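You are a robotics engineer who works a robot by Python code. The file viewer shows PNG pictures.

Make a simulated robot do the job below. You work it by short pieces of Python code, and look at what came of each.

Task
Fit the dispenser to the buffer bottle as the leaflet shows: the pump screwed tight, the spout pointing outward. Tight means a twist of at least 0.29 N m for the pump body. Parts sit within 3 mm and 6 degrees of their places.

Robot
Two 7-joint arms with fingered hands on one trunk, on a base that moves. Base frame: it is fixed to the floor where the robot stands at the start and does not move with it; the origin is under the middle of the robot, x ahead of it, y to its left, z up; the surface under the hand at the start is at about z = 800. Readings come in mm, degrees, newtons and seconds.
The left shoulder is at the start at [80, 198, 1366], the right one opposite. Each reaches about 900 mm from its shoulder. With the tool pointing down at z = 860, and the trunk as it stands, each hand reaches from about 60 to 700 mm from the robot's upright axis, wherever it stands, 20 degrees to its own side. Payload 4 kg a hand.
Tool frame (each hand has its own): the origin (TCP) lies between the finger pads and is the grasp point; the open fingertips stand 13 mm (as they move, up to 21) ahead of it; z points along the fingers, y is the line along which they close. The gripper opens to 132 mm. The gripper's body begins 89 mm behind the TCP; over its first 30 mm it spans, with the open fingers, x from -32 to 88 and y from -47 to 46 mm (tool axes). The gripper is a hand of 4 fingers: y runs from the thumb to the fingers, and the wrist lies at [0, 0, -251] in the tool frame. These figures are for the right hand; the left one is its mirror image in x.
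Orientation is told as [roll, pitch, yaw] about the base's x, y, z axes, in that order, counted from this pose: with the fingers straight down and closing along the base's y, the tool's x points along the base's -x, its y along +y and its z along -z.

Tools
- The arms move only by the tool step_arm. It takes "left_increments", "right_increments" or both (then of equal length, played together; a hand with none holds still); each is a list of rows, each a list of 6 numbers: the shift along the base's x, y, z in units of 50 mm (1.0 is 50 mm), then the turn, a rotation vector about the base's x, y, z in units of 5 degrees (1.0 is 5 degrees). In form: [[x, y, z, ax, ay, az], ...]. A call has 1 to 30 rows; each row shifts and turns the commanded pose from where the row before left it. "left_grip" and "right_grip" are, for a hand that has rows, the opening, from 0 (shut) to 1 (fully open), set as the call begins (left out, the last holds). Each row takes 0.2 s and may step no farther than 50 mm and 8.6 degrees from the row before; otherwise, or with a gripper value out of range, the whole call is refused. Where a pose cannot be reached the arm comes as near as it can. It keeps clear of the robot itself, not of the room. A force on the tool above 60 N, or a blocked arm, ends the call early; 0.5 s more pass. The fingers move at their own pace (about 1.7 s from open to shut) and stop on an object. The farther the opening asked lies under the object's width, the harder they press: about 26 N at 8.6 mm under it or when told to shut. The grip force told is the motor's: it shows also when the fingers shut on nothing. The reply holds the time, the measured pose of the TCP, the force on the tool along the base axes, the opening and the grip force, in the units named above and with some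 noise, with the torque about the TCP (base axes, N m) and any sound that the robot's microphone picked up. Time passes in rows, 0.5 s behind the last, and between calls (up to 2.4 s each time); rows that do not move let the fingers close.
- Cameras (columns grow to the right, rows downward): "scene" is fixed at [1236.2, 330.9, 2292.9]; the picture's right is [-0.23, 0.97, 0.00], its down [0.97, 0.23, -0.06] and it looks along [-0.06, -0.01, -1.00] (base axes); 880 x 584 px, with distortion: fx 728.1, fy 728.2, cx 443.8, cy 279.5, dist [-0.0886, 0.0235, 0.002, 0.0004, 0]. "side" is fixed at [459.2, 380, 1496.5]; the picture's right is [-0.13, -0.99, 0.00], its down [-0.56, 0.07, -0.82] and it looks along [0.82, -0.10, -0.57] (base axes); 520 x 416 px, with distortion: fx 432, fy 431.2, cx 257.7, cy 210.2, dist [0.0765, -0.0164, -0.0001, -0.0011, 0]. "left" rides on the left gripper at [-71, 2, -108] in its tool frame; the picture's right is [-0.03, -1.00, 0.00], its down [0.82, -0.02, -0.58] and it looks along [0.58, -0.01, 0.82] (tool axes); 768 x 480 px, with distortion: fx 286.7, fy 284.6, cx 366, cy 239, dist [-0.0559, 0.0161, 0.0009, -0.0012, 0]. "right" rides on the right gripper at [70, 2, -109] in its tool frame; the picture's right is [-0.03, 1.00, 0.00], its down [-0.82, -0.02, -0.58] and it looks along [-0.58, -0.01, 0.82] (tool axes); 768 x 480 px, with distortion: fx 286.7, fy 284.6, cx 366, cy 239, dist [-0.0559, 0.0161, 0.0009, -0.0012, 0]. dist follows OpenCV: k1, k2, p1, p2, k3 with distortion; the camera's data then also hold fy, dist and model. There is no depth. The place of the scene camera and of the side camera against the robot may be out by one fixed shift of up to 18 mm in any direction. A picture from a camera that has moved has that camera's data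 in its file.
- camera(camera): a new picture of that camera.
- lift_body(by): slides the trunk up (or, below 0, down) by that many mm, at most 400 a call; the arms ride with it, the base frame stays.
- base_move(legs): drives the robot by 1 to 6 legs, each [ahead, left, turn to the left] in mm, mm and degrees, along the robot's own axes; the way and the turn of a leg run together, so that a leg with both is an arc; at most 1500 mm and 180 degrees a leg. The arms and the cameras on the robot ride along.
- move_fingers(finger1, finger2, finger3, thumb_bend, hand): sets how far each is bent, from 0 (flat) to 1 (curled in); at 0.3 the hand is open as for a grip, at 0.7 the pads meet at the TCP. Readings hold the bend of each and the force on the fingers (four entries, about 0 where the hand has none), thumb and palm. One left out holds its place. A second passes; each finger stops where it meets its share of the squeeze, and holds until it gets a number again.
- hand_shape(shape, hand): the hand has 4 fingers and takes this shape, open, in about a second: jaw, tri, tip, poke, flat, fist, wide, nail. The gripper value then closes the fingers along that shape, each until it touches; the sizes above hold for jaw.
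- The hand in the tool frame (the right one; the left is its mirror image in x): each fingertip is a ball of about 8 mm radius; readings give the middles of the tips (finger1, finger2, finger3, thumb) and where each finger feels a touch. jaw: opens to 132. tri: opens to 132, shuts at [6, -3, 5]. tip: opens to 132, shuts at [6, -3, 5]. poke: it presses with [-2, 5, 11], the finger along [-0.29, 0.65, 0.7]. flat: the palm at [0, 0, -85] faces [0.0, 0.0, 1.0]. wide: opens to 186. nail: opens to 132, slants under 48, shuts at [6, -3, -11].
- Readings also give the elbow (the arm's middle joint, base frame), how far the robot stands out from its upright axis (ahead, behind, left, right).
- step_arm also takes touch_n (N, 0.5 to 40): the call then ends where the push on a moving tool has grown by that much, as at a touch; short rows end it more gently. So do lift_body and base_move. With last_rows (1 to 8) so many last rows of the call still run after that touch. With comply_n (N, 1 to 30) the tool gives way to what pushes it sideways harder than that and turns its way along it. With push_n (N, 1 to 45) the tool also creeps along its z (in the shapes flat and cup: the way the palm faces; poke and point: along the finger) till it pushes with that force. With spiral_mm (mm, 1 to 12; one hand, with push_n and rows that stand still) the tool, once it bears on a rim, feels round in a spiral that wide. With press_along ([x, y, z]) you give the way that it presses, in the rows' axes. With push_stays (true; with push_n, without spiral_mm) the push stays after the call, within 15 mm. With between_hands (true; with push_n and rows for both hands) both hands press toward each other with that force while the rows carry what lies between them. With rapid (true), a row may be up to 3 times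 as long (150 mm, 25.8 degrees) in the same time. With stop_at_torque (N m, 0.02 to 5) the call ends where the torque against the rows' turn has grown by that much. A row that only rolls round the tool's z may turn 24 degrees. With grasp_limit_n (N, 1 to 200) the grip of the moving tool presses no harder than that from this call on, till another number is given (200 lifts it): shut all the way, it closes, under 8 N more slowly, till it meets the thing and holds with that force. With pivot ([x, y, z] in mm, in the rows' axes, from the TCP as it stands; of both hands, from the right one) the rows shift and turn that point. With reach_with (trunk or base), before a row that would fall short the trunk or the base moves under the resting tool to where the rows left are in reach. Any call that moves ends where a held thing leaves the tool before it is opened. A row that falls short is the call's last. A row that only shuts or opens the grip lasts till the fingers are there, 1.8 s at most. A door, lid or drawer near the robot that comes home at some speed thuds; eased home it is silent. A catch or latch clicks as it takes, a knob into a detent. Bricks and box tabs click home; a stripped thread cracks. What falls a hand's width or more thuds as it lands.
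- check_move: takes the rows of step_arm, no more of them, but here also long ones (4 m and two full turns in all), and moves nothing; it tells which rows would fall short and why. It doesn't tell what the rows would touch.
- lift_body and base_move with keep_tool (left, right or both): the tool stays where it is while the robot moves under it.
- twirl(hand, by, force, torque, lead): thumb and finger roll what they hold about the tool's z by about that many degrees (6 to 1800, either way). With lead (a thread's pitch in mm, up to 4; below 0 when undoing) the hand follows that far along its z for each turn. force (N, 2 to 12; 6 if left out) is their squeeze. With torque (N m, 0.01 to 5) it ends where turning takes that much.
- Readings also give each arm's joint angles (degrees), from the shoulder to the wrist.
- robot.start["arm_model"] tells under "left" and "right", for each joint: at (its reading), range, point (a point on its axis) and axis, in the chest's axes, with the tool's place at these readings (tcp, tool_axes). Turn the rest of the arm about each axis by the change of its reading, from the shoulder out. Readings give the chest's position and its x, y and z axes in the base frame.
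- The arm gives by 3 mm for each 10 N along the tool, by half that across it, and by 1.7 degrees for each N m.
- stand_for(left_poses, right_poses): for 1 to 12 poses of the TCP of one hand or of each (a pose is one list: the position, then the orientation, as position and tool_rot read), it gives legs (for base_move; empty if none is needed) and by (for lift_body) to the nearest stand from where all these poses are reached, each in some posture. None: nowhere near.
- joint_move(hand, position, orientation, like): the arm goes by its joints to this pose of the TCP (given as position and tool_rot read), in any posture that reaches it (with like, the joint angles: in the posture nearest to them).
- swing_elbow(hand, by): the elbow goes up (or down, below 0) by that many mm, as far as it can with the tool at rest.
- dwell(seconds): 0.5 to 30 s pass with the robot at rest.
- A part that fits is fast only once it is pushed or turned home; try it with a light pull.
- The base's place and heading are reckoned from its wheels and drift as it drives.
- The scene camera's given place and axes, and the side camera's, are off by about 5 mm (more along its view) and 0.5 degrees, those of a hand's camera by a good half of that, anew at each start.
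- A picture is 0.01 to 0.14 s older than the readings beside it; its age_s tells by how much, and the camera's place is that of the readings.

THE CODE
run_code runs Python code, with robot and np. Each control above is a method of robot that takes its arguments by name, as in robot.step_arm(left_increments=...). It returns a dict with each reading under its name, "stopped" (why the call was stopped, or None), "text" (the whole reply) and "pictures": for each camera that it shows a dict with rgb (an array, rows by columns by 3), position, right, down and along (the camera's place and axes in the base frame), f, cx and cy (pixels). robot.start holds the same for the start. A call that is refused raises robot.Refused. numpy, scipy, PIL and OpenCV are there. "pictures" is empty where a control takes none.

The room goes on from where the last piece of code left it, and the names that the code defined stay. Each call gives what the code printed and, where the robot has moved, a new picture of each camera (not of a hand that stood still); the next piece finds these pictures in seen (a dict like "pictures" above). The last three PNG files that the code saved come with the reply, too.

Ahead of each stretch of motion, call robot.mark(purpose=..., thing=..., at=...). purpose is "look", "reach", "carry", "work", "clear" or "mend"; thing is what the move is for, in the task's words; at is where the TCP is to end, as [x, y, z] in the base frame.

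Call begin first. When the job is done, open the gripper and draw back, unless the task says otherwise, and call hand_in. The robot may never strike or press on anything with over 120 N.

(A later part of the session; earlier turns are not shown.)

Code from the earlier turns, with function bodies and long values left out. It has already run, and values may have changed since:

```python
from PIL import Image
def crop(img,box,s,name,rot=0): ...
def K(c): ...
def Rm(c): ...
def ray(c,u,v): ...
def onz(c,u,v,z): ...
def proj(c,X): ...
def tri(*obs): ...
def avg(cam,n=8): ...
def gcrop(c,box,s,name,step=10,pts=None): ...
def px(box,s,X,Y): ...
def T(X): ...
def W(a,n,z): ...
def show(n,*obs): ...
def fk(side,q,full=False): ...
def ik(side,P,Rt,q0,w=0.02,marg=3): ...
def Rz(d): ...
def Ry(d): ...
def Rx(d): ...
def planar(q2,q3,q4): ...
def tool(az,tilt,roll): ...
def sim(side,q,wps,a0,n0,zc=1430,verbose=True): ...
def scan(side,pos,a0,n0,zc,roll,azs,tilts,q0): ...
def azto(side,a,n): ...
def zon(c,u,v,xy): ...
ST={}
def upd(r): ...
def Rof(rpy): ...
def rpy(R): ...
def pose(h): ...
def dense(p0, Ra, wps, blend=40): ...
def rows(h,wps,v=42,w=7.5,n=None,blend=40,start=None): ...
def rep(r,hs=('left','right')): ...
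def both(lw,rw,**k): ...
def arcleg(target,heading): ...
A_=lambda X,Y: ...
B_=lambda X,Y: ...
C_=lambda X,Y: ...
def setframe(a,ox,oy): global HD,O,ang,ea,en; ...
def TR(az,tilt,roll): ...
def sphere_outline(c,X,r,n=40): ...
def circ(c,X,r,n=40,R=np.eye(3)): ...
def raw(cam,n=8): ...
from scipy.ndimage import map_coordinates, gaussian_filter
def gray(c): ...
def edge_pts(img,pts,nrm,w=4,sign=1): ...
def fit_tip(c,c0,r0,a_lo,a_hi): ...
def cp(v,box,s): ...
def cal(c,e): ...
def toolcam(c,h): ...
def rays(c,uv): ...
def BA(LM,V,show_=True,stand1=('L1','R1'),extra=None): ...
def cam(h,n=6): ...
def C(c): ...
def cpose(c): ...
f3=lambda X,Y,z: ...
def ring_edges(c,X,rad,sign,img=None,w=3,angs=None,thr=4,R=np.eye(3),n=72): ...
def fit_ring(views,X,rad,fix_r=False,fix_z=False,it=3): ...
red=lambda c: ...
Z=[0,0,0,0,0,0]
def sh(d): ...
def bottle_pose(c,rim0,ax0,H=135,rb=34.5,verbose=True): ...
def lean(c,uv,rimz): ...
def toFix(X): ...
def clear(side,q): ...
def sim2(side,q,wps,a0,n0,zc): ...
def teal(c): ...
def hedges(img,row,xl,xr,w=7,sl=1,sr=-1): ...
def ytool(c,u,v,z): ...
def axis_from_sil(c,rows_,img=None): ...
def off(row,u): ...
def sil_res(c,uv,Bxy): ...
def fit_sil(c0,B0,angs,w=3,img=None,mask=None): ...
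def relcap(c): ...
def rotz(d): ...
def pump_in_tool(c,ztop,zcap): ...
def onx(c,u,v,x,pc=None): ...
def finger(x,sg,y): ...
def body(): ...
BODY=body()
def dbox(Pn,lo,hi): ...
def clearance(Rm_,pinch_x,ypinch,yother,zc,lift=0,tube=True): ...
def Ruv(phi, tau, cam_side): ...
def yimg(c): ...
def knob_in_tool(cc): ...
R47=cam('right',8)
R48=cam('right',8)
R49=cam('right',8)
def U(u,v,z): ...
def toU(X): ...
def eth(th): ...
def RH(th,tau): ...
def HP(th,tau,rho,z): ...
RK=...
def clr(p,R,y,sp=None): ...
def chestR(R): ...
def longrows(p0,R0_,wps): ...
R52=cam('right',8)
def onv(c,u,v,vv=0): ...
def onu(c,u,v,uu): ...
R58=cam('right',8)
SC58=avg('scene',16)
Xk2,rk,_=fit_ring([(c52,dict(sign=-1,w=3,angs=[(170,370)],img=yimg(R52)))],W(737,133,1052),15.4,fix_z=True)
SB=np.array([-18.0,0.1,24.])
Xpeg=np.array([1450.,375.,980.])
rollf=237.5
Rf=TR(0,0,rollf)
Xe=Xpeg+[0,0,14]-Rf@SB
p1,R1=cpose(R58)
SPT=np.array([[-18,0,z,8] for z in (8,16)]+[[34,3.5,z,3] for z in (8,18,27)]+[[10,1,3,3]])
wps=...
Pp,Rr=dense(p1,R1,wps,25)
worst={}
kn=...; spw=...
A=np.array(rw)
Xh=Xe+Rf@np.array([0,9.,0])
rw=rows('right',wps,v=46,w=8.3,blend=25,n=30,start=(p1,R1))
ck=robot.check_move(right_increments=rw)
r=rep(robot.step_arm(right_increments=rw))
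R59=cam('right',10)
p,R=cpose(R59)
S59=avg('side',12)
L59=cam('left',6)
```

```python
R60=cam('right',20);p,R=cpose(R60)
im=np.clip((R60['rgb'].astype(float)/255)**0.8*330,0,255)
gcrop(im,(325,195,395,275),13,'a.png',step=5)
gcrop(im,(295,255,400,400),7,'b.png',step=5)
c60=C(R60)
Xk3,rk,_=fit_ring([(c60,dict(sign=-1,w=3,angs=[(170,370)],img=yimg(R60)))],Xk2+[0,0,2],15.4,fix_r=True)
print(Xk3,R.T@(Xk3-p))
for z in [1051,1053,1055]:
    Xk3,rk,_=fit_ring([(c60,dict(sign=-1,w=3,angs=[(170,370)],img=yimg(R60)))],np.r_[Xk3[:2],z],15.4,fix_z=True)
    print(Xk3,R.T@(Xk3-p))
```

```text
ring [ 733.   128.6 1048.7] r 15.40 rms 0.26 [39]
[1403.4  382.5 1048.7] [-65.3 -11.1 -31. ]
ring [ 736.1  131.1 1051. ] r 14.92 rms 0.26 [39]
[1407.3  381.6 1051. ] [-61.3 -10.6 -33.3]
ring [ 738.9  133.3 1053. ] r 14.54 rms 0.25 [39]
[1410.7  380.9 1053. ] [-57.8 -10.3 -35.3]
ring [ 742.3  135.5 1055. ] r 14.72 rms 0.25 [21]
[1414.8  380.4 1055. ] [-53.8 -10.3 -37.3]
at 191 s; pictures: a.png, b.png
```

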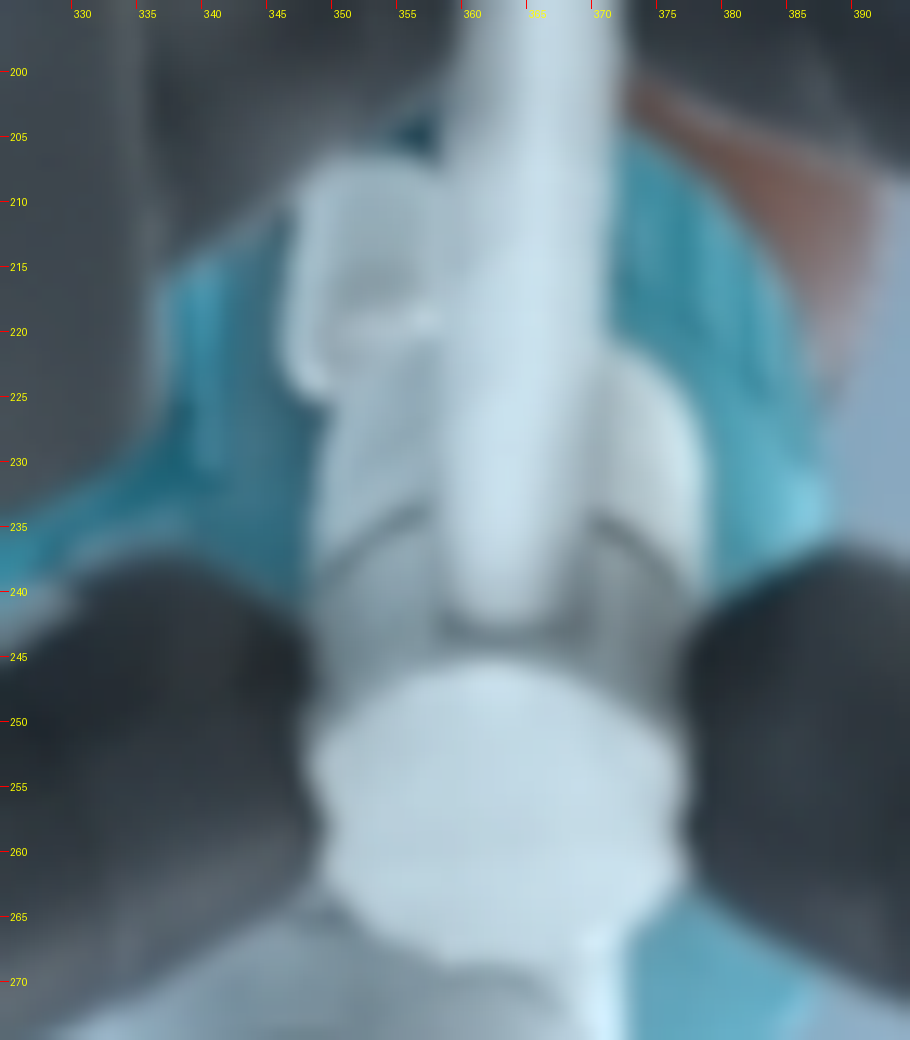

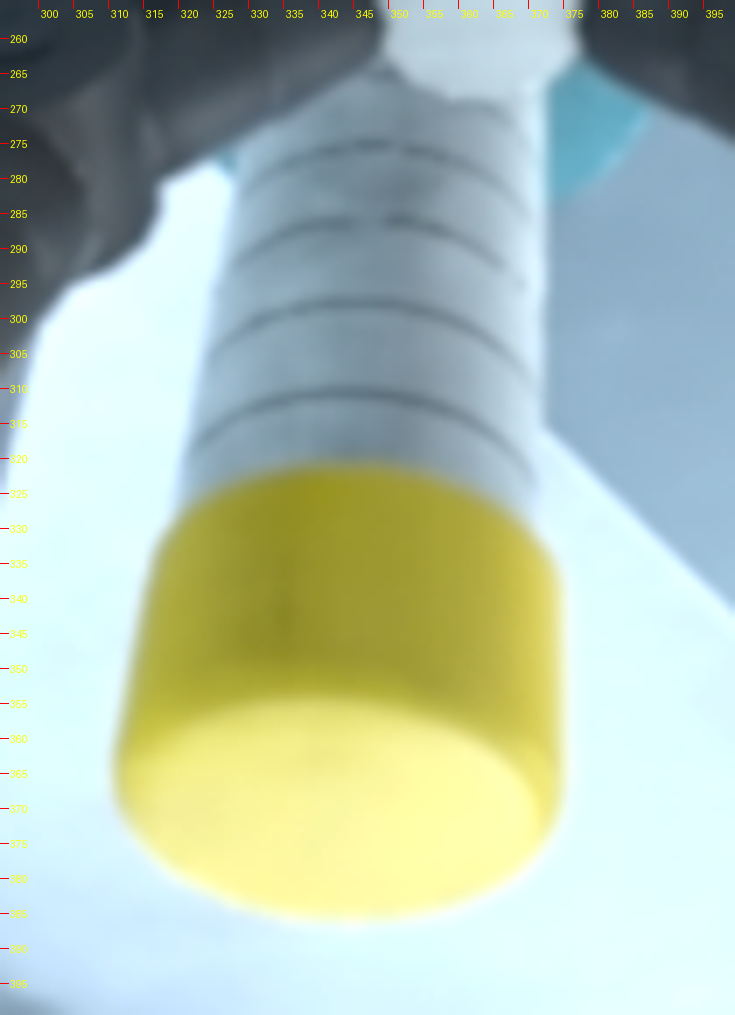

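```python
for z in [34,36,38]:
    print(z,'top: left edge',ytool(R60,345.9,221.5,z),'near rim',ytool(R60,354,217.5,z+.5),'| foot front',ytool(R60,354.3,206.3,z+12.5),'foot left',ytool(R60,347,212,z+12.5))
print('socket top',ytool(R60,362.8,257.2,2),'mouth sides',ytool(R60,348.9,232,24),ytool(R60,378.7,232,24),'mouth edge',ytool(R60,371.5,221.3,24),ytool(R60,356,221.8,24))
print('ring',ytool(R60,363.5,233,11.5))
for uv,z in [((363.6,230),5),((365.2,200),2.7),((365.7,177),1.3),((367.7,146),8),((368.4,133),27)]: print(uv,ytool(R60,*uv,z))
# barrel axis from its silhouette, and the arm's edge
for (ul,ur,v) in [(327.6,372.6,281),(320.3,371.5,323)]:
    print('barrel',onx(R60,(ul+ur)/2,v,-58) if False else '',end='')
    o,d=ray(C(R60),(ul+ur)/2,v);o=R.T@(o-p);d=R.T@d;print(o+d*(-58-o[0])/d[0])
print('arm edge',ytool(R60,342.3,214,49),ytool(R60,340.8,236,49))
```

```text
34 top: left edge [-17.7 -10.5  34. ] near rim [-15.4  -5.7  34.5] | foot front [-14.5  -5.9  46.5] foot left [-18.5 -10.6  46.5]
36 top: left edge [-19.  -10.7  36. ] near rim [-16.6  -5.8  36.5] | foot front [-15.6  -6.1  48.5] foot left [-19.6 -10.8  48.5]
38 top: left edge [-20.2 -10.9  38. ] near rim [-17.8  -6.   38.5] | foot front [-16.7  -6.2  50.5] foot left [-20.7 -11.   50.5]
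socket top [-19.1  -0.3   2. ] mouth sides [-18.5  -8.3  24. ] [-18.8   8.3  24. ] mouth edge [-11.8   4.3  24. ] [-11.9  -4.1  24. ]
ring [-11.    0.1  11.5]
(363.6, 230) [-4.9  0.4  5. ]
(365.2, 200) [12.3  1.5  2.7]
(365.7, 177) [23.5  2.   1.3]
(367.7, 146) [34.2  3.   8. ]
(368.4, 133) [34.5  3.4 27. ]
barrel [-58.   -9.8  26.2]
barrel [-58.  -10.5  -7.2]
arm edge [-21.3 -13.9  49. ] [-38.3 -16.1  49. ]
at 191 s; pictures: none, as the robot has not moved
```

```python
def edge_row(img,v,u0,sgn,w=4):
    us=np.arange(u0-w,u0+w+.01,.1);val=map_coordinates(img,[np.full_like(us,v),us],order=3);g=np.gradient(val)*sgn
    i=np.argmax(g);m=(g>g[i]*.5)&(abs(us-us[i])<2);return (us[m]*g[m]).sum()/g[m].sum()
def cyl(cc,img,vs,ul,ur,sg):
    p,R=cpose(cc);out=[]
    for v,a,b in zip(vs,ul,ur):
        a=edge_row(img,v,a,sg);b=edge_row(img,v,b,-sg)
        o,da=ray(C(cc),a,v);_,db=ray(C(cc),b,v);da=R.T@da;db=R.T@db;o=R.T@(o-p)
        aa=np.arctan2(da[1],-da[0]);ab=np.arctan2(db[1],-db[0]);out.append([v,a,b,np.sin((ab-aa)/2),np.tan((aa+ab)/2)])
    return np.array(out),o
np.set_printoptions(precision=4,suppress=True)
g=gaussian_filter(R60['rgb'][...,2].astype(float),.6)
k,o=cyl(R60,g,[340,345,350,355,360],[315.5,314.5,313.3,312.3,311.3],[374.5]*5,-1);print(k,o)
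for cc in [R47,R48,R49]:
    k2,o=cyl(cc,yimg(cc),[212,214,216],[326.5,326,325.7],[395,395.5,396],1);print(k2[:,3].mean(),k2[:,3].mean()*(o[0]-2.0))
k2,o=cyl(R52,yimg(R52),[184,187,190,193],[340.5,340,339,338.5],[395.5,396.3,397,397.5],1);print(k2)
g=gaussian_filter(gray(R60),.6)
k3,o=cyl(R60,g,[300,305,310,315,320],[324.3,323.5,322.6,321.7,320.8],[372]*5,-1);print(k3)
np.set_printoptions(precision=1,suppress=True)
S60=avg('side',24);gcrop(S60,(188,128,222,162),28,'a.png',step=2)
```

```text
[[340.     314.9985 374.6103   0.119   -0.1069]
 [345.     314.1195 374.6771   0.1189  -0.1071]
 [350.     313.0942 374.7646   0.1192  -0.1075]
 [355.     312.1901 374.8526   0.1192  -0.1077]
 [360.     311.2302 374.8448   0.1192  -0.1081]] [  69.5688    3.3543 -108.4881]
0.22564625647136607 15.24664104857893
0.22778171789861826 15.390931560478151
0.22729215713422116 15.357852539523169
[[184.     338.8434 394.6812   0.2284  -0.0198]
 [187.     338.7134 394.7141   0.2246  -0.0201]
 [190.     338.2762 395.5013   0.2248  -0.0188]
 [193.     337.715  396.7511   0.2272  -0.0162]]
[[300.     324.5937 368.7256   0.1014  -0.1122]
 [305.     323.6441 368.861    0.102   -0.1123]
 [310.     322.5381 368.2573   0.1012  -0.1144]
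 [315.     321.9116 368.9037   0.1022  -0.1126]
 [320.     320.635  369.9906   0.1054  -0.1113]]
at 191 s; pictures: a.png
```

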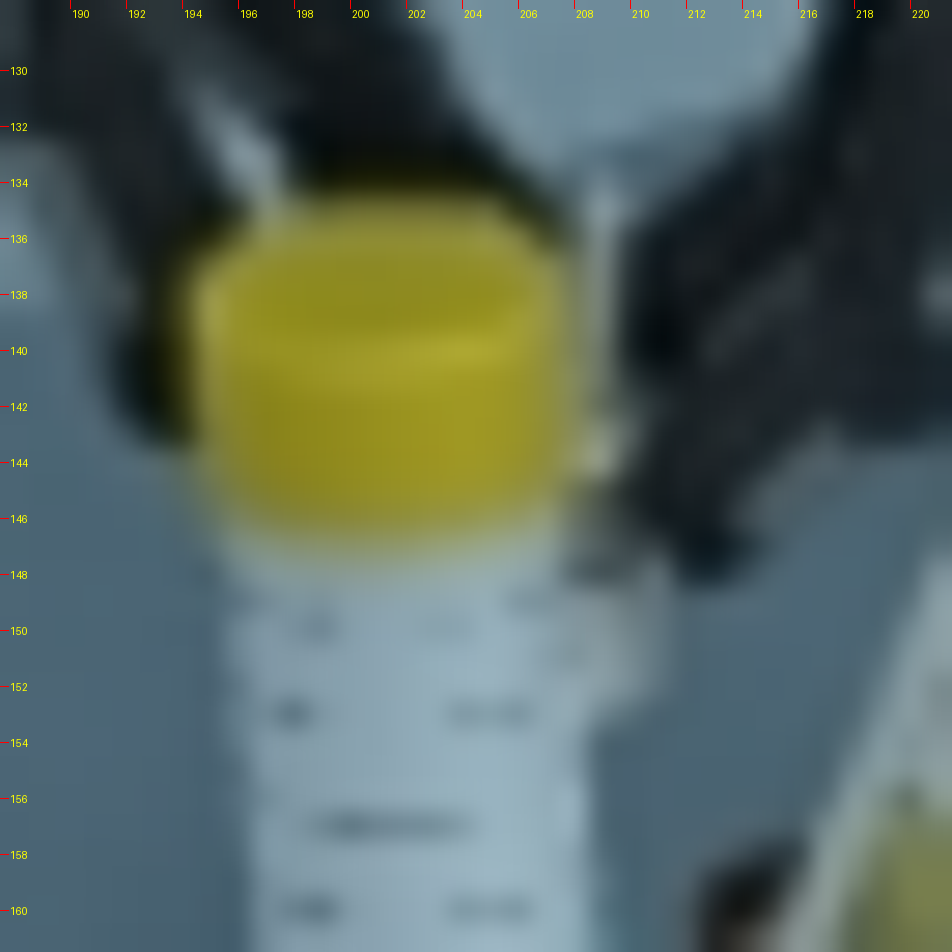

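```python
p,R=cpose(R60)
AX=p+R@np.array([-58.6,-10.4,-34.8]);PEG=p+R@np.array([-19.4,-6.2,35.]);DPEG=PEG-AX
SB=np.array([-18.9,0,24.])
Rn=Rz(-2.3)@R;pn=PEG+[0,0,5]-Rn@SB;d=pn-p;print(d)
robot.mark(purpose='carry',thing='spout',at=pn.tolist())
rr=[[*(d/50*w),0,0,-2.3/5*w] for w in (.3,.4,.3)]
r=rep(robot.step_arm(right_increments=rr,left_increments=[sh([0,0,-.8])]*3))
print(r['right_fingertips'],r['right_finger forces'],r.get('right_touch'))
R61=cam('right',16);p,R=cpose(R61);print(p,pn,rpy(R))
def axis_in_tool(cc):
    c=C(cc);p,R=cpose(cc);g=gaussian_filter(cc['rgb'][...,2].astype(float),.6);y=yimg(cc)>25;y[:285]=0;y[410:]=0;y[:,:290]=0;y[:,430:]=0
    vs=np.where(y.sum(1)>8)[0];v0,v1=vs.min(),vs.max();rowsv=[int(v0+(v1-v0)*f) for f in (.3,.37,.44,.51,.58)]
    ul=[np.where(y[v])[0].min() for v in rowsv];ur=[np.where(y[v])[0].max() for v in rowsv]
    k,o=cyl(cc,g,rowsv,ul,ur,-1);D=15.35/k[:,3].mean();t=np.arctan(k[:,4].mean());x=o[0]-D*np.cos(t);yy=o[1]+D*np.sin(t)
    uc=np.mean(np.where(y[v1-2])[0]);us=np.arange(v1-4,v1+4,.1);gg=np.gradient(map_coordinates(yimg(cc),[us,np.full_like(us,uc)],order=3));vt=us[np.argmin(gg)]
    oo,dd=ray(c,uc,vt);oo=R.T@(oo-p);dd=R.T@dd;q_=oo+dd*(x-14.5-oo[0])/dd[0]
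    return np.array([x,yy,q_[2]])
a60=axis_in_tool(R60);a61=axis_in_tool(R61);print(a60,a61)
print('peg in tool',a61-a60+[-58.6,-10.4,-34.8]+R.T@DPEG)
im=np.clip((R61['rgb'].astype(float)/255)**0.8*330,0,255)
gcrop(im,(325,195,395,275),13,'a.png',step=5)
```

```text
[ 0.1  5.5 -6. ]
t 192.0 stopped: None
left [1410.9, 386.3, 849.5] [-0.6, -81.5, -123.1] F [-1.3, 0.5, 1.6] M [0.1, -0.1, 0.0] gap 60.4 gf 25.5 q [51.0, -4.8, 19.5, 34.9, 113.1, -124.6, -0.3]
right [1464.6, 370.8, 1012.7] [-0.3, -0.2, 171.9] F [0.8, -0.5, 0.3] M [-0.03, -0.02, -0.01] gap 5.0 gf 10.2 q [-52.3, 23.9, 53.0, 17.7, 141.5, 116.4, -132.1]
left joints allow a turn about the tool's z of: [170.0, -180.0] | right joints allow a turn about the tool's z of: [310.0, -40.0] | trunk travel left (down, up): [-843.0, -3.0] | robot x, y, heading: [1069.3, 631.5, -63.6] | chest position: [1071.7, 635.9, 1431.9] | stops so far: 1
[[17.5, 9.7, 3.6], [-18.5, 13.6, 4.7], [-18.1, -13.1, 5.3], [18.4, -6.4, 4.0]] [5.3, 11.2, 12.0, 0.1, 4.7, 0.0] [[17.8, 5.2, 2.2], [-18.5, 7.8, 4.5], [-17.3, -7.9, 5.3], [18.1, -1.1, 2.8]]
[1465.1  373.1 1012.3] [1467.1  370.2 1011.5] [ -0.3  -0.2 171.9]
[-58.6 -10.4 -34.9] [-57.8  -0.5 -38.7]
peg in tool [-18.4   2.3  31.3]
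at 192 s; pictures: scene, right, side, a.png
```

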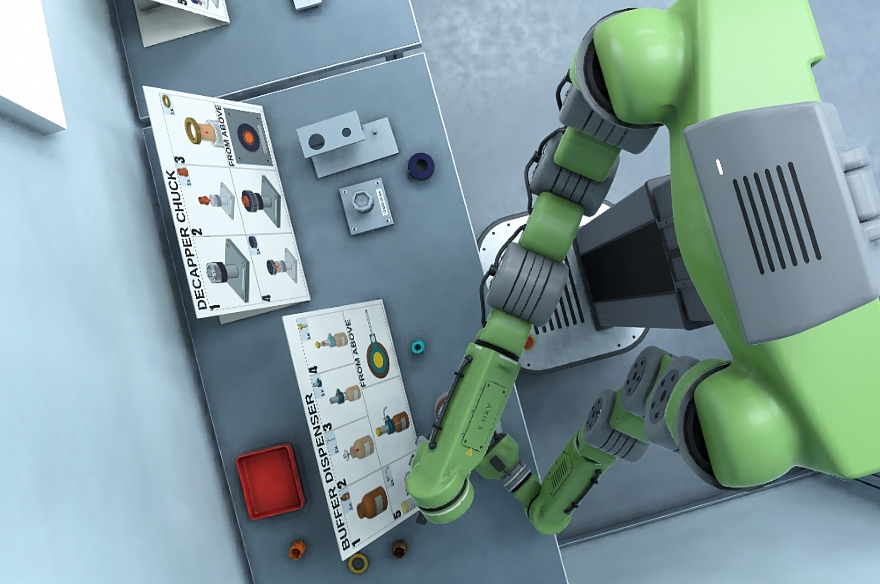

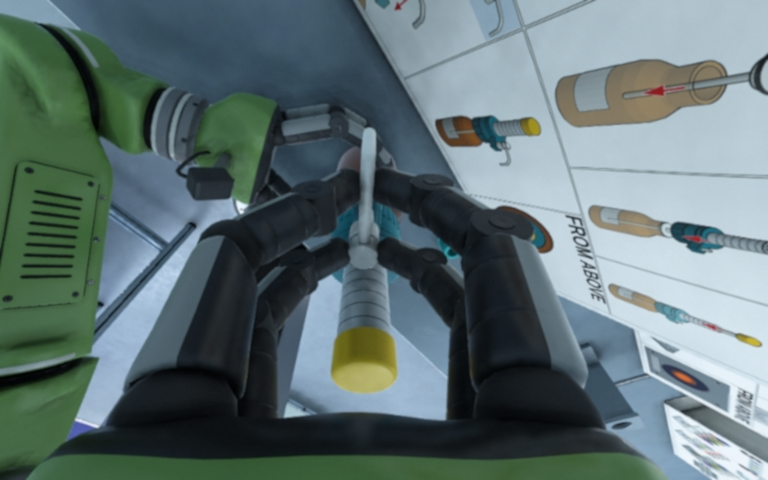

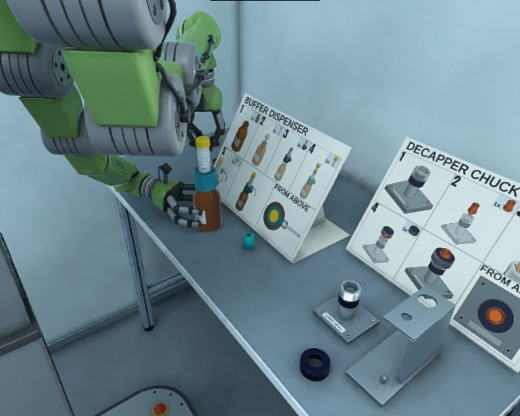

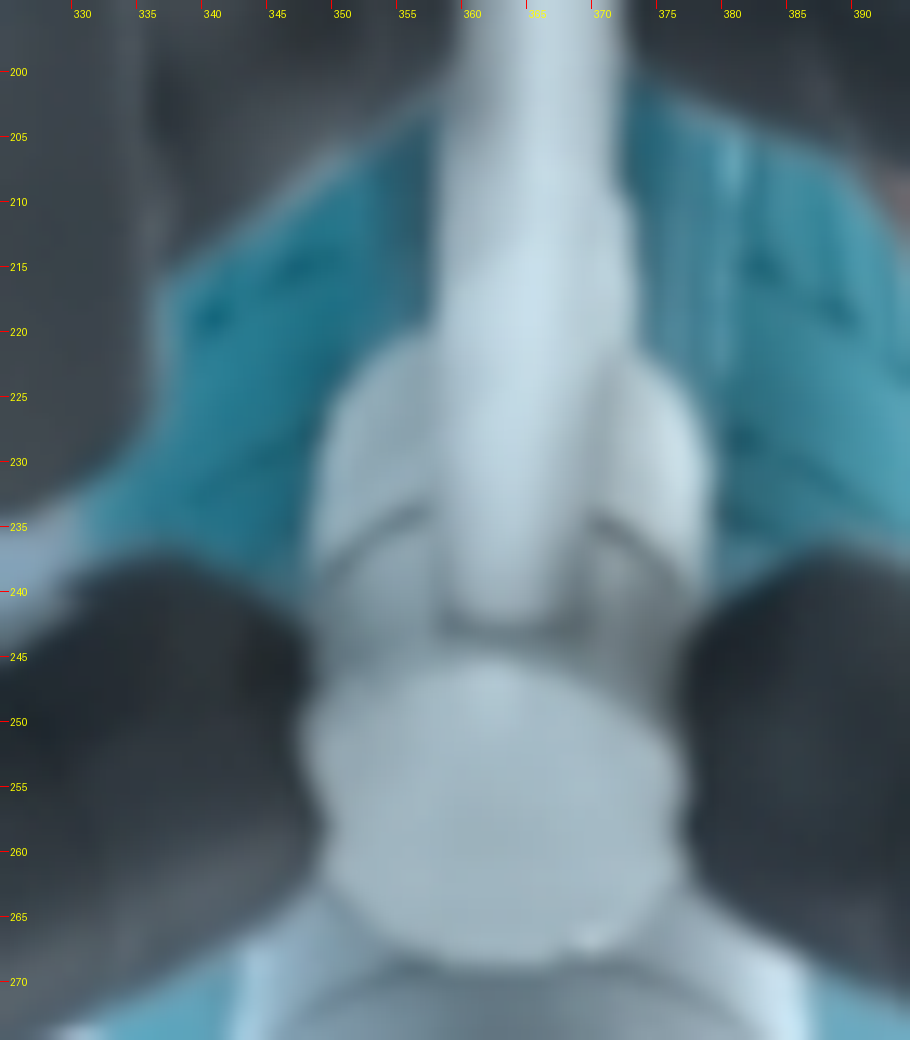

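```python
print(ytool(R61,373.4,217,40),ytool(R61,353,210,44),ytool(R61,379.9,210,44),ytool(R61,352.3,220,44),ytool(R61,379.4,220,44))
yc=(ytool(R61,373.4,217,40)[1]-4.5+(ytool(R61,353,210,44)[1]+ytool(R61,379.9,210,44)[1])/2)/2;print(yc)
d0=R@np.array([0.2,yc,0]);d0[2]=0
robot.mark(purpose='carry',thing='spout',at=(p+d0-[0,0,20]).tolist())
rw=[sh(d0+[0,0,-1.5]),sh([0,0,-1.5])]+[sh([0,0,-1.5])]*13
r=rep(robot.step_arm(right_increments=rw,touch_n=3))
print(r['right_fingertips'],r['right_finger forces'],r.get('right_touch'))
R62=cam('right',16);p,R=cpose(R62);print(p,rpy(R))
a62=axis_in_tool(R62);print(a62,'peg in tool',a62-a60+[-58.6,-10.4,-34.8]+R.T@DPEG)
im=np.clip((R62['rgb'].astype(float)/255)**0.8*330,0,255)
gcrop(im,(325,195,395,275),13,'a.png',step=5)
```

```text
[-18.5   5.6  40. ] [-15.7  -6.7  44. ] [-16.    9.6  44. ] [-22.9  -7.4  44. ] [-23.2   9.4  44. ]
1.2937259371854832
t 195.8 stopped: stopped in row 15 (right hand): the force on the tool changed by as much as was asked; the commanded pose now lies on the row's line, as far along as the tool got
left [1411.2, 386.5, 849.7] [-1.0, -81.5, -122.6] F [0.6, -0.1, 3.1] M [0.06, -0.11, 0.05] gap 60.4 gf 25.5 q [51.1, -4.9, 19.5, 34.9, 113.2, -124.7, -0.1]
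right [1465.9, 369.0, 991.6] [-0.3, -0.3, 172.0] F [-0.6, -0.4, -0.9] M [0.02, 0.01, -0.01] gap 5.0 gf 10.0 q [-52.2, 24.6, 49.5, 18.4, 143.2, 113.2, -130.5]
right joints allow a turn about the tool's z of: [310.0, -40.0] | trunk travel left (down, up): [-843.0, -3.0] | robot x, y, heading: [1069.3, 631.5, -63.5] | chest position: [1071.9, 635.8, 1431.8] | heard: snap | stops so far: 1 | stopped in row 15 (right hand): the force on the tool changed by as much as was asked; the commanded pose now lies on the row's line, as far along as the tool got
[[17.5, 9.7, 3.6], [-18.5, 13.6, 4.7], [-18.1, -13.1, 5.3], [18.4, -6.4, 4.0]] [5.6, 11.9, 12.5, 0.0, 4.9, 0.1] [[18.2, 5.1, 1.9], [-19.1, 7.2, 4.9], [-17.7, -8.3, 4.9], [18.1, 0.5, 2.3]]
[1466.   369.1  992.2] [ -0.4  -0.3 171.9]
[-58.2  -2.1 -47.3] peg in tool [-18.7   0.8  22.5]
at 196 s; pictures: scene, right, side, a.png
```

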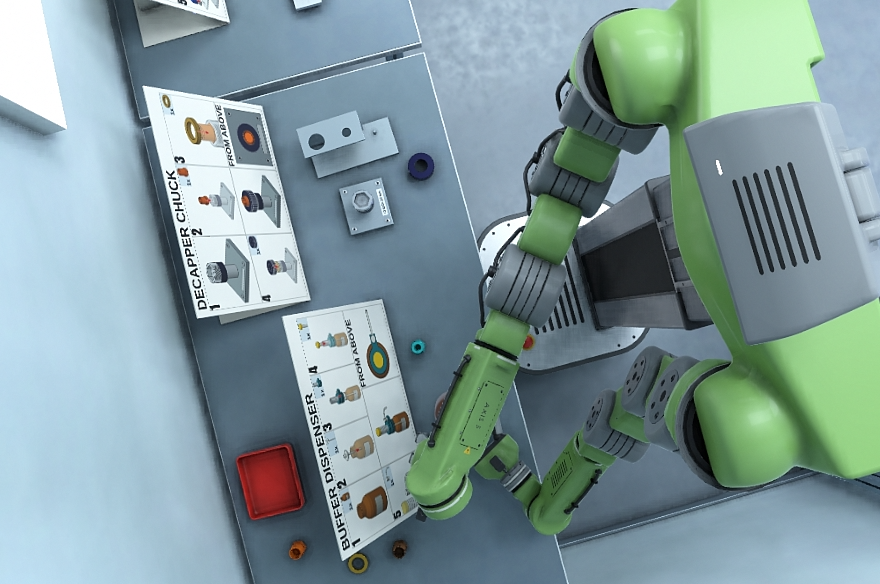

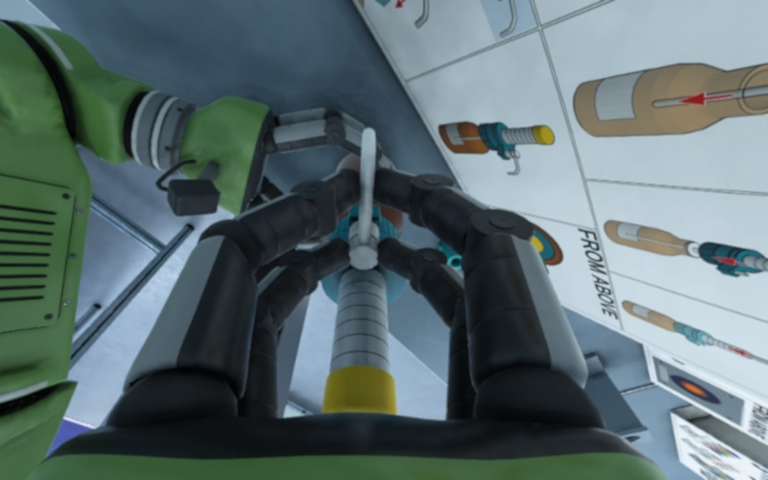

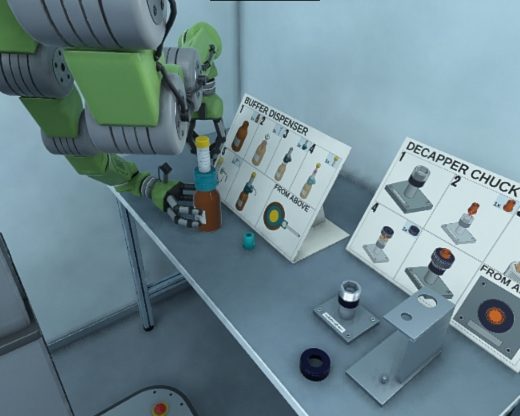

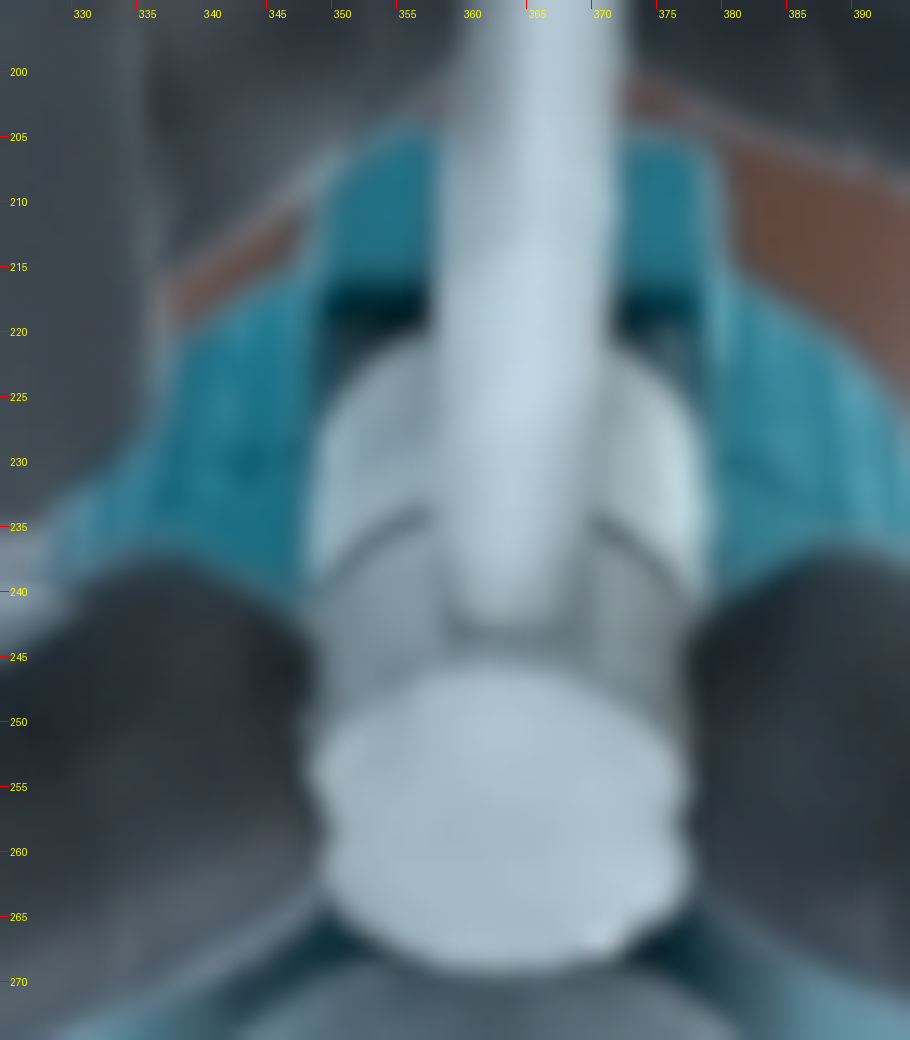

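```python
print('arm end',ytool(R62,354,217,24),ytool(R62,375,217,24))
robot.mark(purpose='work',thing='spout',at=(p+[0,0,1.5]).tolist())
r=rep(robot.step_arm(right_increments=[sh([0,0,.7])]*4,touch_n=2.5))
print(r['right_fingertips'],r['right_finger forces'])
R63=cam('right',16);p,R=cpose(R63);print(p,rpy(R))
im=np.clip((R63['rgb'].astype(float)/255)**0.8*330,0,255)
gcrop(im,(325,195,395,275),13,'a.png',step=5)
for cc in (R62,R63):
    g=gray(cc);print(np.round(g[208:228,352:356].mean(1)))
```

```text
arm end [-8.9 -5.  24. ] [-9.1  6.2 24. ]
t 196.7 stopped: stopped in row 2 (right hand): the force on the tool changed by as much as was asked; the commanded pose now lies on the row's line, as far along as the tool got
left [1411.3, 386.4, 849.7] [-0.2, -81.7, -123.5] F [0.9, 1.6, 3.6] M [0.02, -0.15, 0.03] gap 60.4 gf 25.8 q [51.1, -4.9, 19.5, 35.0, 113.2, -124.7, -0.2]
right [1465.5, 369.4, 992.0] [-0.3, -0.2, 172.0] F [-1.3, -1.1, -2.7] M [0.0, -0.03, 0.0] gap 5.0 gf 9.7 q [-52.2, 24.2, 49.8, 18.5, 143.1, 113.3, -130.5]
right joints allow a turn about the tool's z of: [310.0, -40.0] | trunk travel left (down, up): [-842.0, -2.0] | robot x, y, heading: [1069.3, 631.5, -63.5] | chest position: [1072.2, 635.6, 1431.8] | stops so far: 1 | stopped in row 2 (right hand): the force on the tool changed by as much as was asked; the commanded pose now lies on the row's line, as far along as the tool got
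[[17.5, 9.7, 3.6], [-18.5, 13.6, 4.7], [-18.1, -13.1, 5.3], [18.4, -6.4, 4.0]] [5.5, 12.1, 12.6, 0.0, 4.9, 0.1]
[1465.7  369.5  992.6] [ -0.4  -0.2 171.9]
[55. 54. 54. 54. 54. 53. 52. 46. 34. 21. 14. 13. 19. 35. 56. 76. 88. 95. 97. 97.]
[ 56.  55.  55.  55.  55.  55.  52.  45.  32.  20.  15.  16.  26.  44.  65.  84.  97. 103. 104. 103.]
at 197 s; pictures: scene, side, a.png
```

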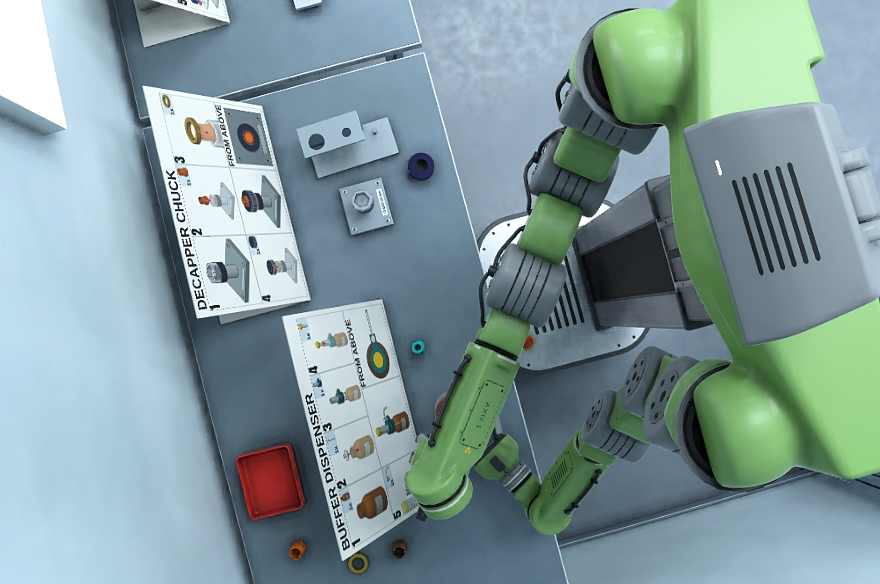

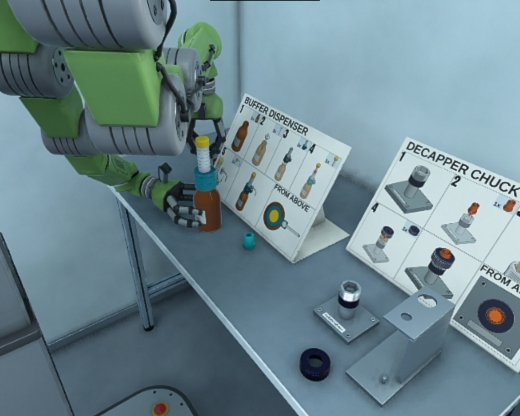

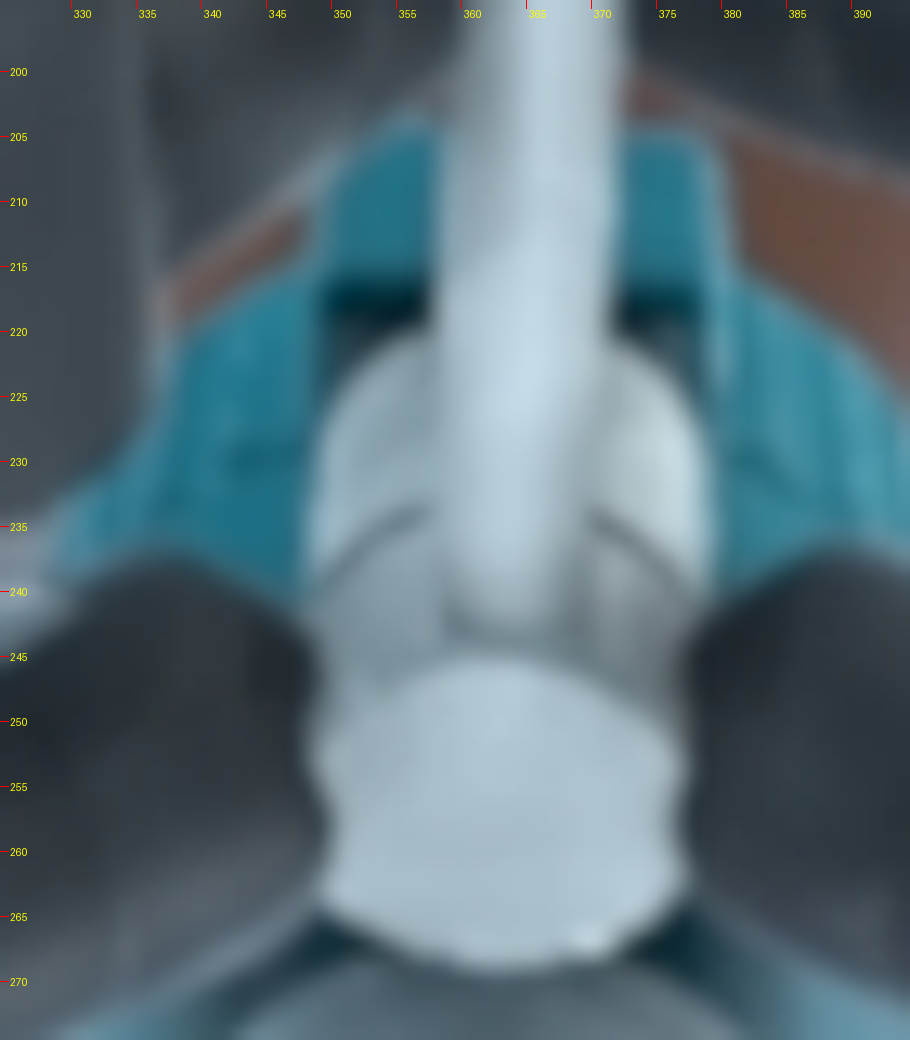

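```python
robot.mark(purpose='clear',thing='spout',at=(p+[0,0,45]).tolist())
r=rep(robot.step_arm(right_increments=[Z,Z,Z,sh([0,0,8]),sh([0,0,17]),sh([0,0,20])],right_grip=44/132))
print(r['right_fingertips'],r['right_finger forces'])
R64=cam('right',16);p,R=cpose(R64);print(p,rpy(R))
im=np.clip((R64['rgb'].astype(float)/255)**0.8*300,0,255)
gcrop(im,(295,100,435,380),4.2,'a.png',step=10)
```

```text
t 199.4 stopped: None
left [1411.0, 386.4, 849.5] [-0.3, -81.6, -123.4] F [0.9, 0.3, 2.6] M [0.04, -0.15, -0.03] gap 60.4 gf 25.8 q [51.0, -4.9, 19.5, 35.0, 113.1, -124.6, -0.2]
right [1465.8, 369.3, 1041.0] [-0.3, -0.2, 171.9] F [-0.9, -0.6, -0.6] M [-0.02, 0.0, 0.02] gap 43.7 gf 0.0 q [-52.2, 24.0, 56.9, 16.8, 138.9, 121.0, -134.7]
right joints allow a turn about the tool's z of: [320.0, -40.0] | trunk travel left (down, up): [-842.0, -2.0] | robot x, y, heading: [1069.3, 631.5, -63.5] | chest position: [1071.9, 635.9, 1431.8] | stops so far: 1
[[18.1, 30.0, 5.3], [-18.4, 31.4, 4.8], [-18.3, -30.9, 4.9], [17.9, -30.1, 4.5]] [0.0, 0.1, 0.0, 0.0, 0.1, 0.0]
[1466.5  371.  1041. ] [ -0.4  -0.1 172. ]
at 199 s; pictures: scene, right, side, a.png
```

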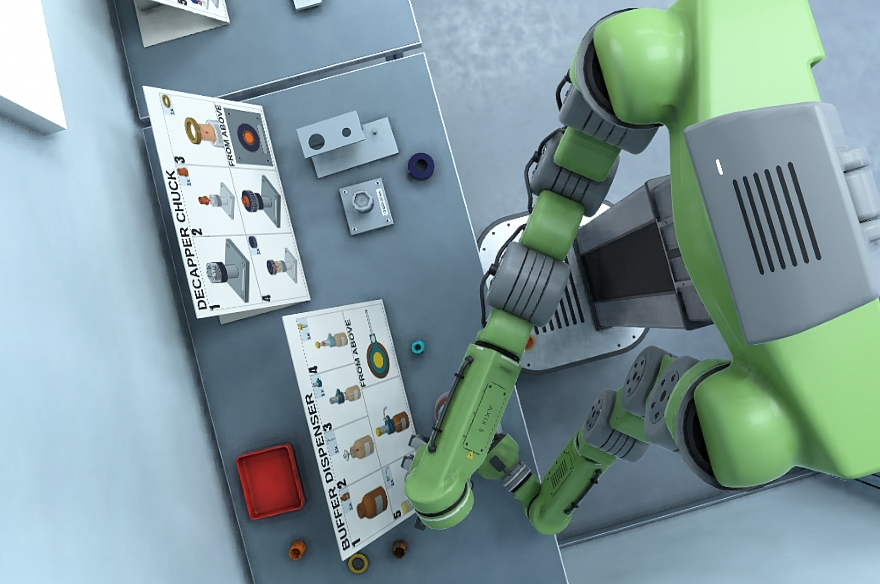

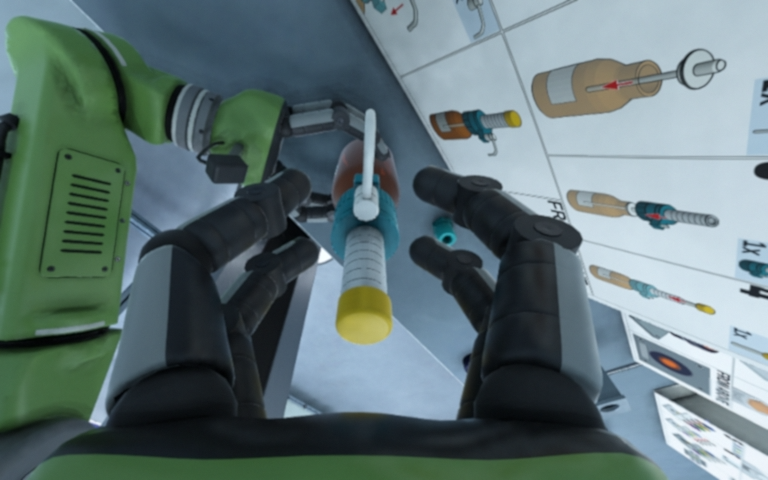

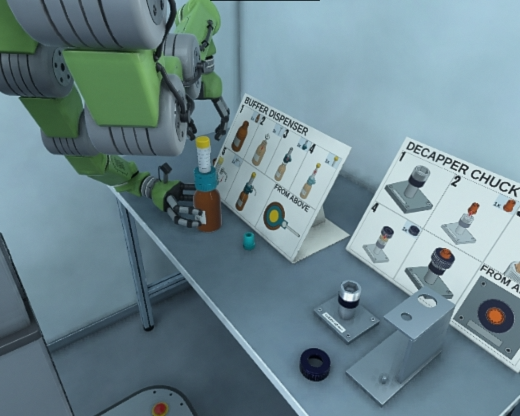

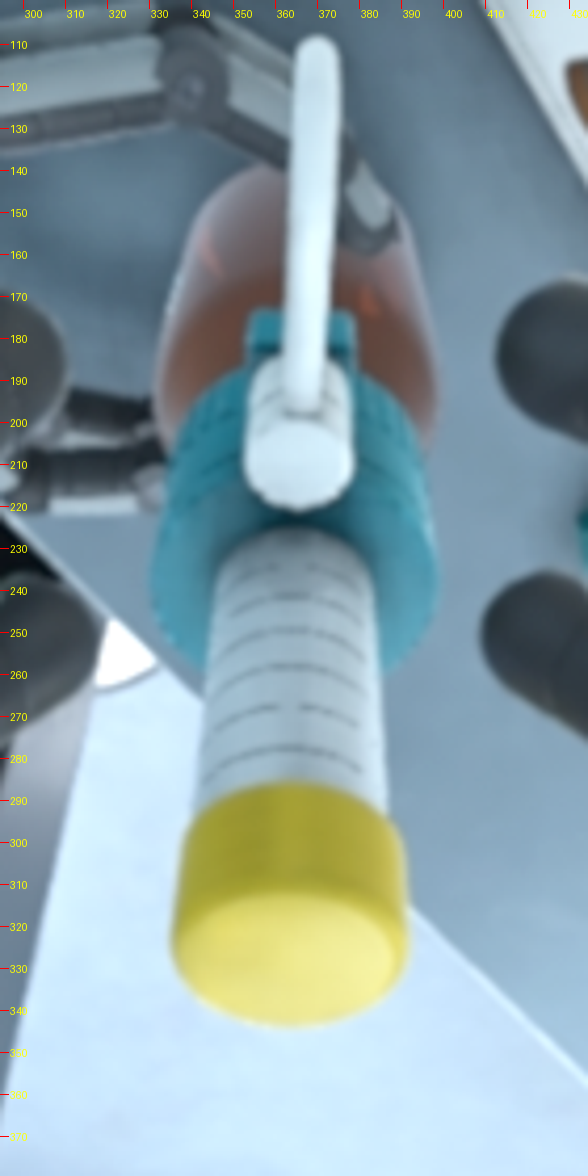

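```python
zt=2+48.5
s_=ytool(R64,365.4,210.5,zt);b_=ytool(R64,368,150,zt-.5);t_=ytool(R64,369.7,122,zt+6);a_=ytool(R64,364.4,237.5,zt+22)
print(s_,b_,t_,a_)
print('spout',np.degrees(np.arctan2(*(t_-s_)[[1,0]])),'arm',np.degrees(np.arctan2(*(s_-a_)[[1,0]])))
print('wall foot',T(onz(SC58,600,538,0)),T(onz(SC58,720,497,0)))
pl,Rl=pose('left');pr,Rr_=cpose(R64)
plw=pl-105*Rl[:,2]+[0,0,10];print(T(plw),T(plw-251*Rl[:,2]))
sim2('left',np.array(ST['left_joint angles'],float),[('back',tuple(T(plw)),chestR(Rl))],546.7,-247.7,1433)
rr_=rows('right',[(pr+[0,0,62],None),(W(680,205,1115),TR(0,0,222)),(W(560,225,1105),TR(0,0,195))],n=10,blend=30,start=(pr,Rr_))
ll_=rows('left',[(plw,None)],n=7)
ll_=[Z]*3+ll_
print(np.linalg.norm(np.array(rr_)[:,:3],axis=1).max()*50)
print(robot.check_move(right_increments=rr_,left_increments=ll_)['text'])
```

```text
[-19.9   0.7  50.5] [19.2  3.  50. ] [32.9  4.2 56.5] [-56.1  -0.9  72.5]
spout 3.804774024008555 arm 2.607639862977652
wall foot [1335.3 -217.2    0. ] [1305.2 -618.5    0. ]
[831.8  77.1 874.8] [1047.6  -45.8  911.5]
back     [  68.    2.   25.   25.  117. -148.   12.] err 0.0 (end 0.0) clear 88
34.53829289397276
every row is in reach
left fingertips at the last pose, as now bent (base frame): [[1497.0, 445.0, 891.0], [1499.0, 450.0, 856.0], [1436.0, 493.0, 856.0], [1433.0, 488.0, 892.0]]
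right fingertips at the last pose, as now bent (base frame): [[1281.0, 184.0, 1100.0], [1256.0, 210.0, 1100.0], [1303.0, 251.0, 1100.0], [1326.0, 224.0, 1100.0]]
at 199 s; pictures: scene, side
```

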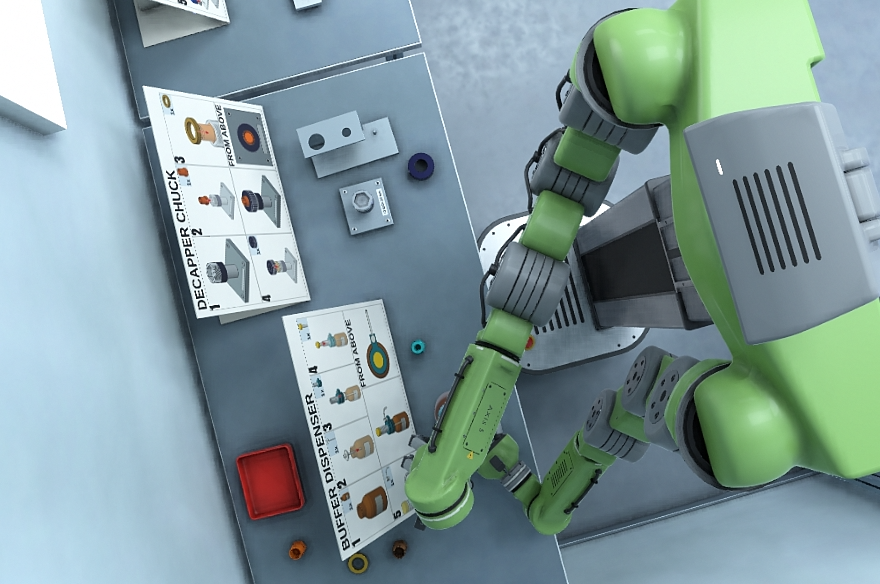

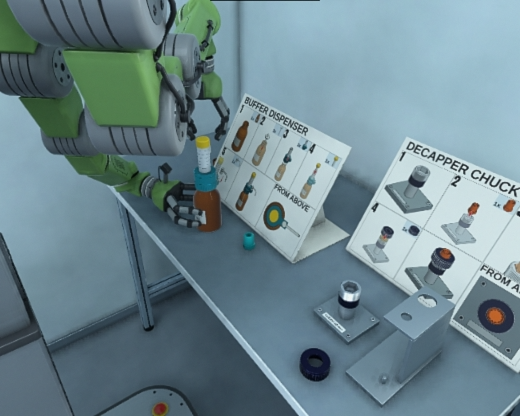

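```python
robot.mark(purpose='clear',thing='buffer bottle with its dispenser',at=W(560,225,1105).tolist())
r=rep(robot.step_arm(right_increments=rr_,left_increments=[Z]*10,left_grip=0.72))
print(r['left_fingertips'],r['left_finger forces'])
if not r['stopped'] and r['left_finger_gap']>88 and max(r['left_finger forces'])<1:
    robot.mark(purpose='clear',thing='buffer bottle',at=plw.tolist())
    r=rep(robot.step_arm(left_increments=rows('left',[(plw,None)],n=6,start=(pl,Rl))))
L65=cam('left',10);Image.fromarray(L65['rgb']).resize((1536,960),Image.BICUBIC).save('a.png')
SC65=avg('scene',16);gcrop(SC65,(405,380,495,490),9,'b.png',step=10)
S65=avg('side',16);gcrop(S65,(165,120,255,245),8,'c.png')
```

```text
t 201.8 stopped: None
left [1411.0, 386.7, 849.8] [-1.6, -81.7, -122.1] F [-0.8, 0.0, 0.1] M [0.02, 0.0, 0.05] gap 93.6 gf 0.0 q [51.2, -5.1, 20.4, 34.2, 113.4, -125.0, 0.0]
right [1291.8, 218.2, 1104.6] [0.2, 0.1, 131.5] F [1.0, 0.1, 0.1] M [-0.01, -0.02, 0.0] gap 43.7 gf 0.0 q [-28.2, -8.4, 90.6, 29.4, 121.8, 145.3, -134.9]
left joints allow a turn about the tool's z of: [170.0, -180.0] | right joints allow a turn about the tool's z of: [320.0, -40.0] | trunk travel left (down, up): [-842.0, -2.0] | robot x, y, heading: [1069.3, 631.5, -63.5] | chest position: [1072.2, 635.1, 1431.3] | stops so far: 1
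[[-17.9, 55.2, 6.2], [17.8, 55.3, 4.7], [18.4, -55.1, 5.2], [-18.8, -56.3, 5.7]] [0.1, 0.0, 0.0, 0.0, 0.0, 0.0]
t 204.1 stopped: None
left [1470.4, 473.1, 874.9] [-1.5, -81.7, -122.1] F [0.1, 0.1, 0.6] M [-0.01, 0.0, 0.05] gap 93.6 gf 0.0 q [68.5, 0.5, 26.5, 24.3, 118.2, -149.0, 12.7]
right [1291.5, 217.8, 1104.7] [0.2, 0.0, 131.6] F [0.1, -0.4, -0.2] M [0.02, -0.02, 0.0] gap 43.7 gf 0.0 q [-28.2, -8.2, 90.5, 29.3, 121.8, 145.2, -135.0]
left joints allow a turn about the tool's z of: [190.0, -170.0] | trunk travel left (down, up): [-842.0, -2.0] | robot x, y, heading: [1069.3, 631.5, -63.5] | chest position: [1072.6, 635.5, 1431.3] | stops so far: 1
at 204 s; pictures: scene, right, left, side, a.png, b.png, c.png
```

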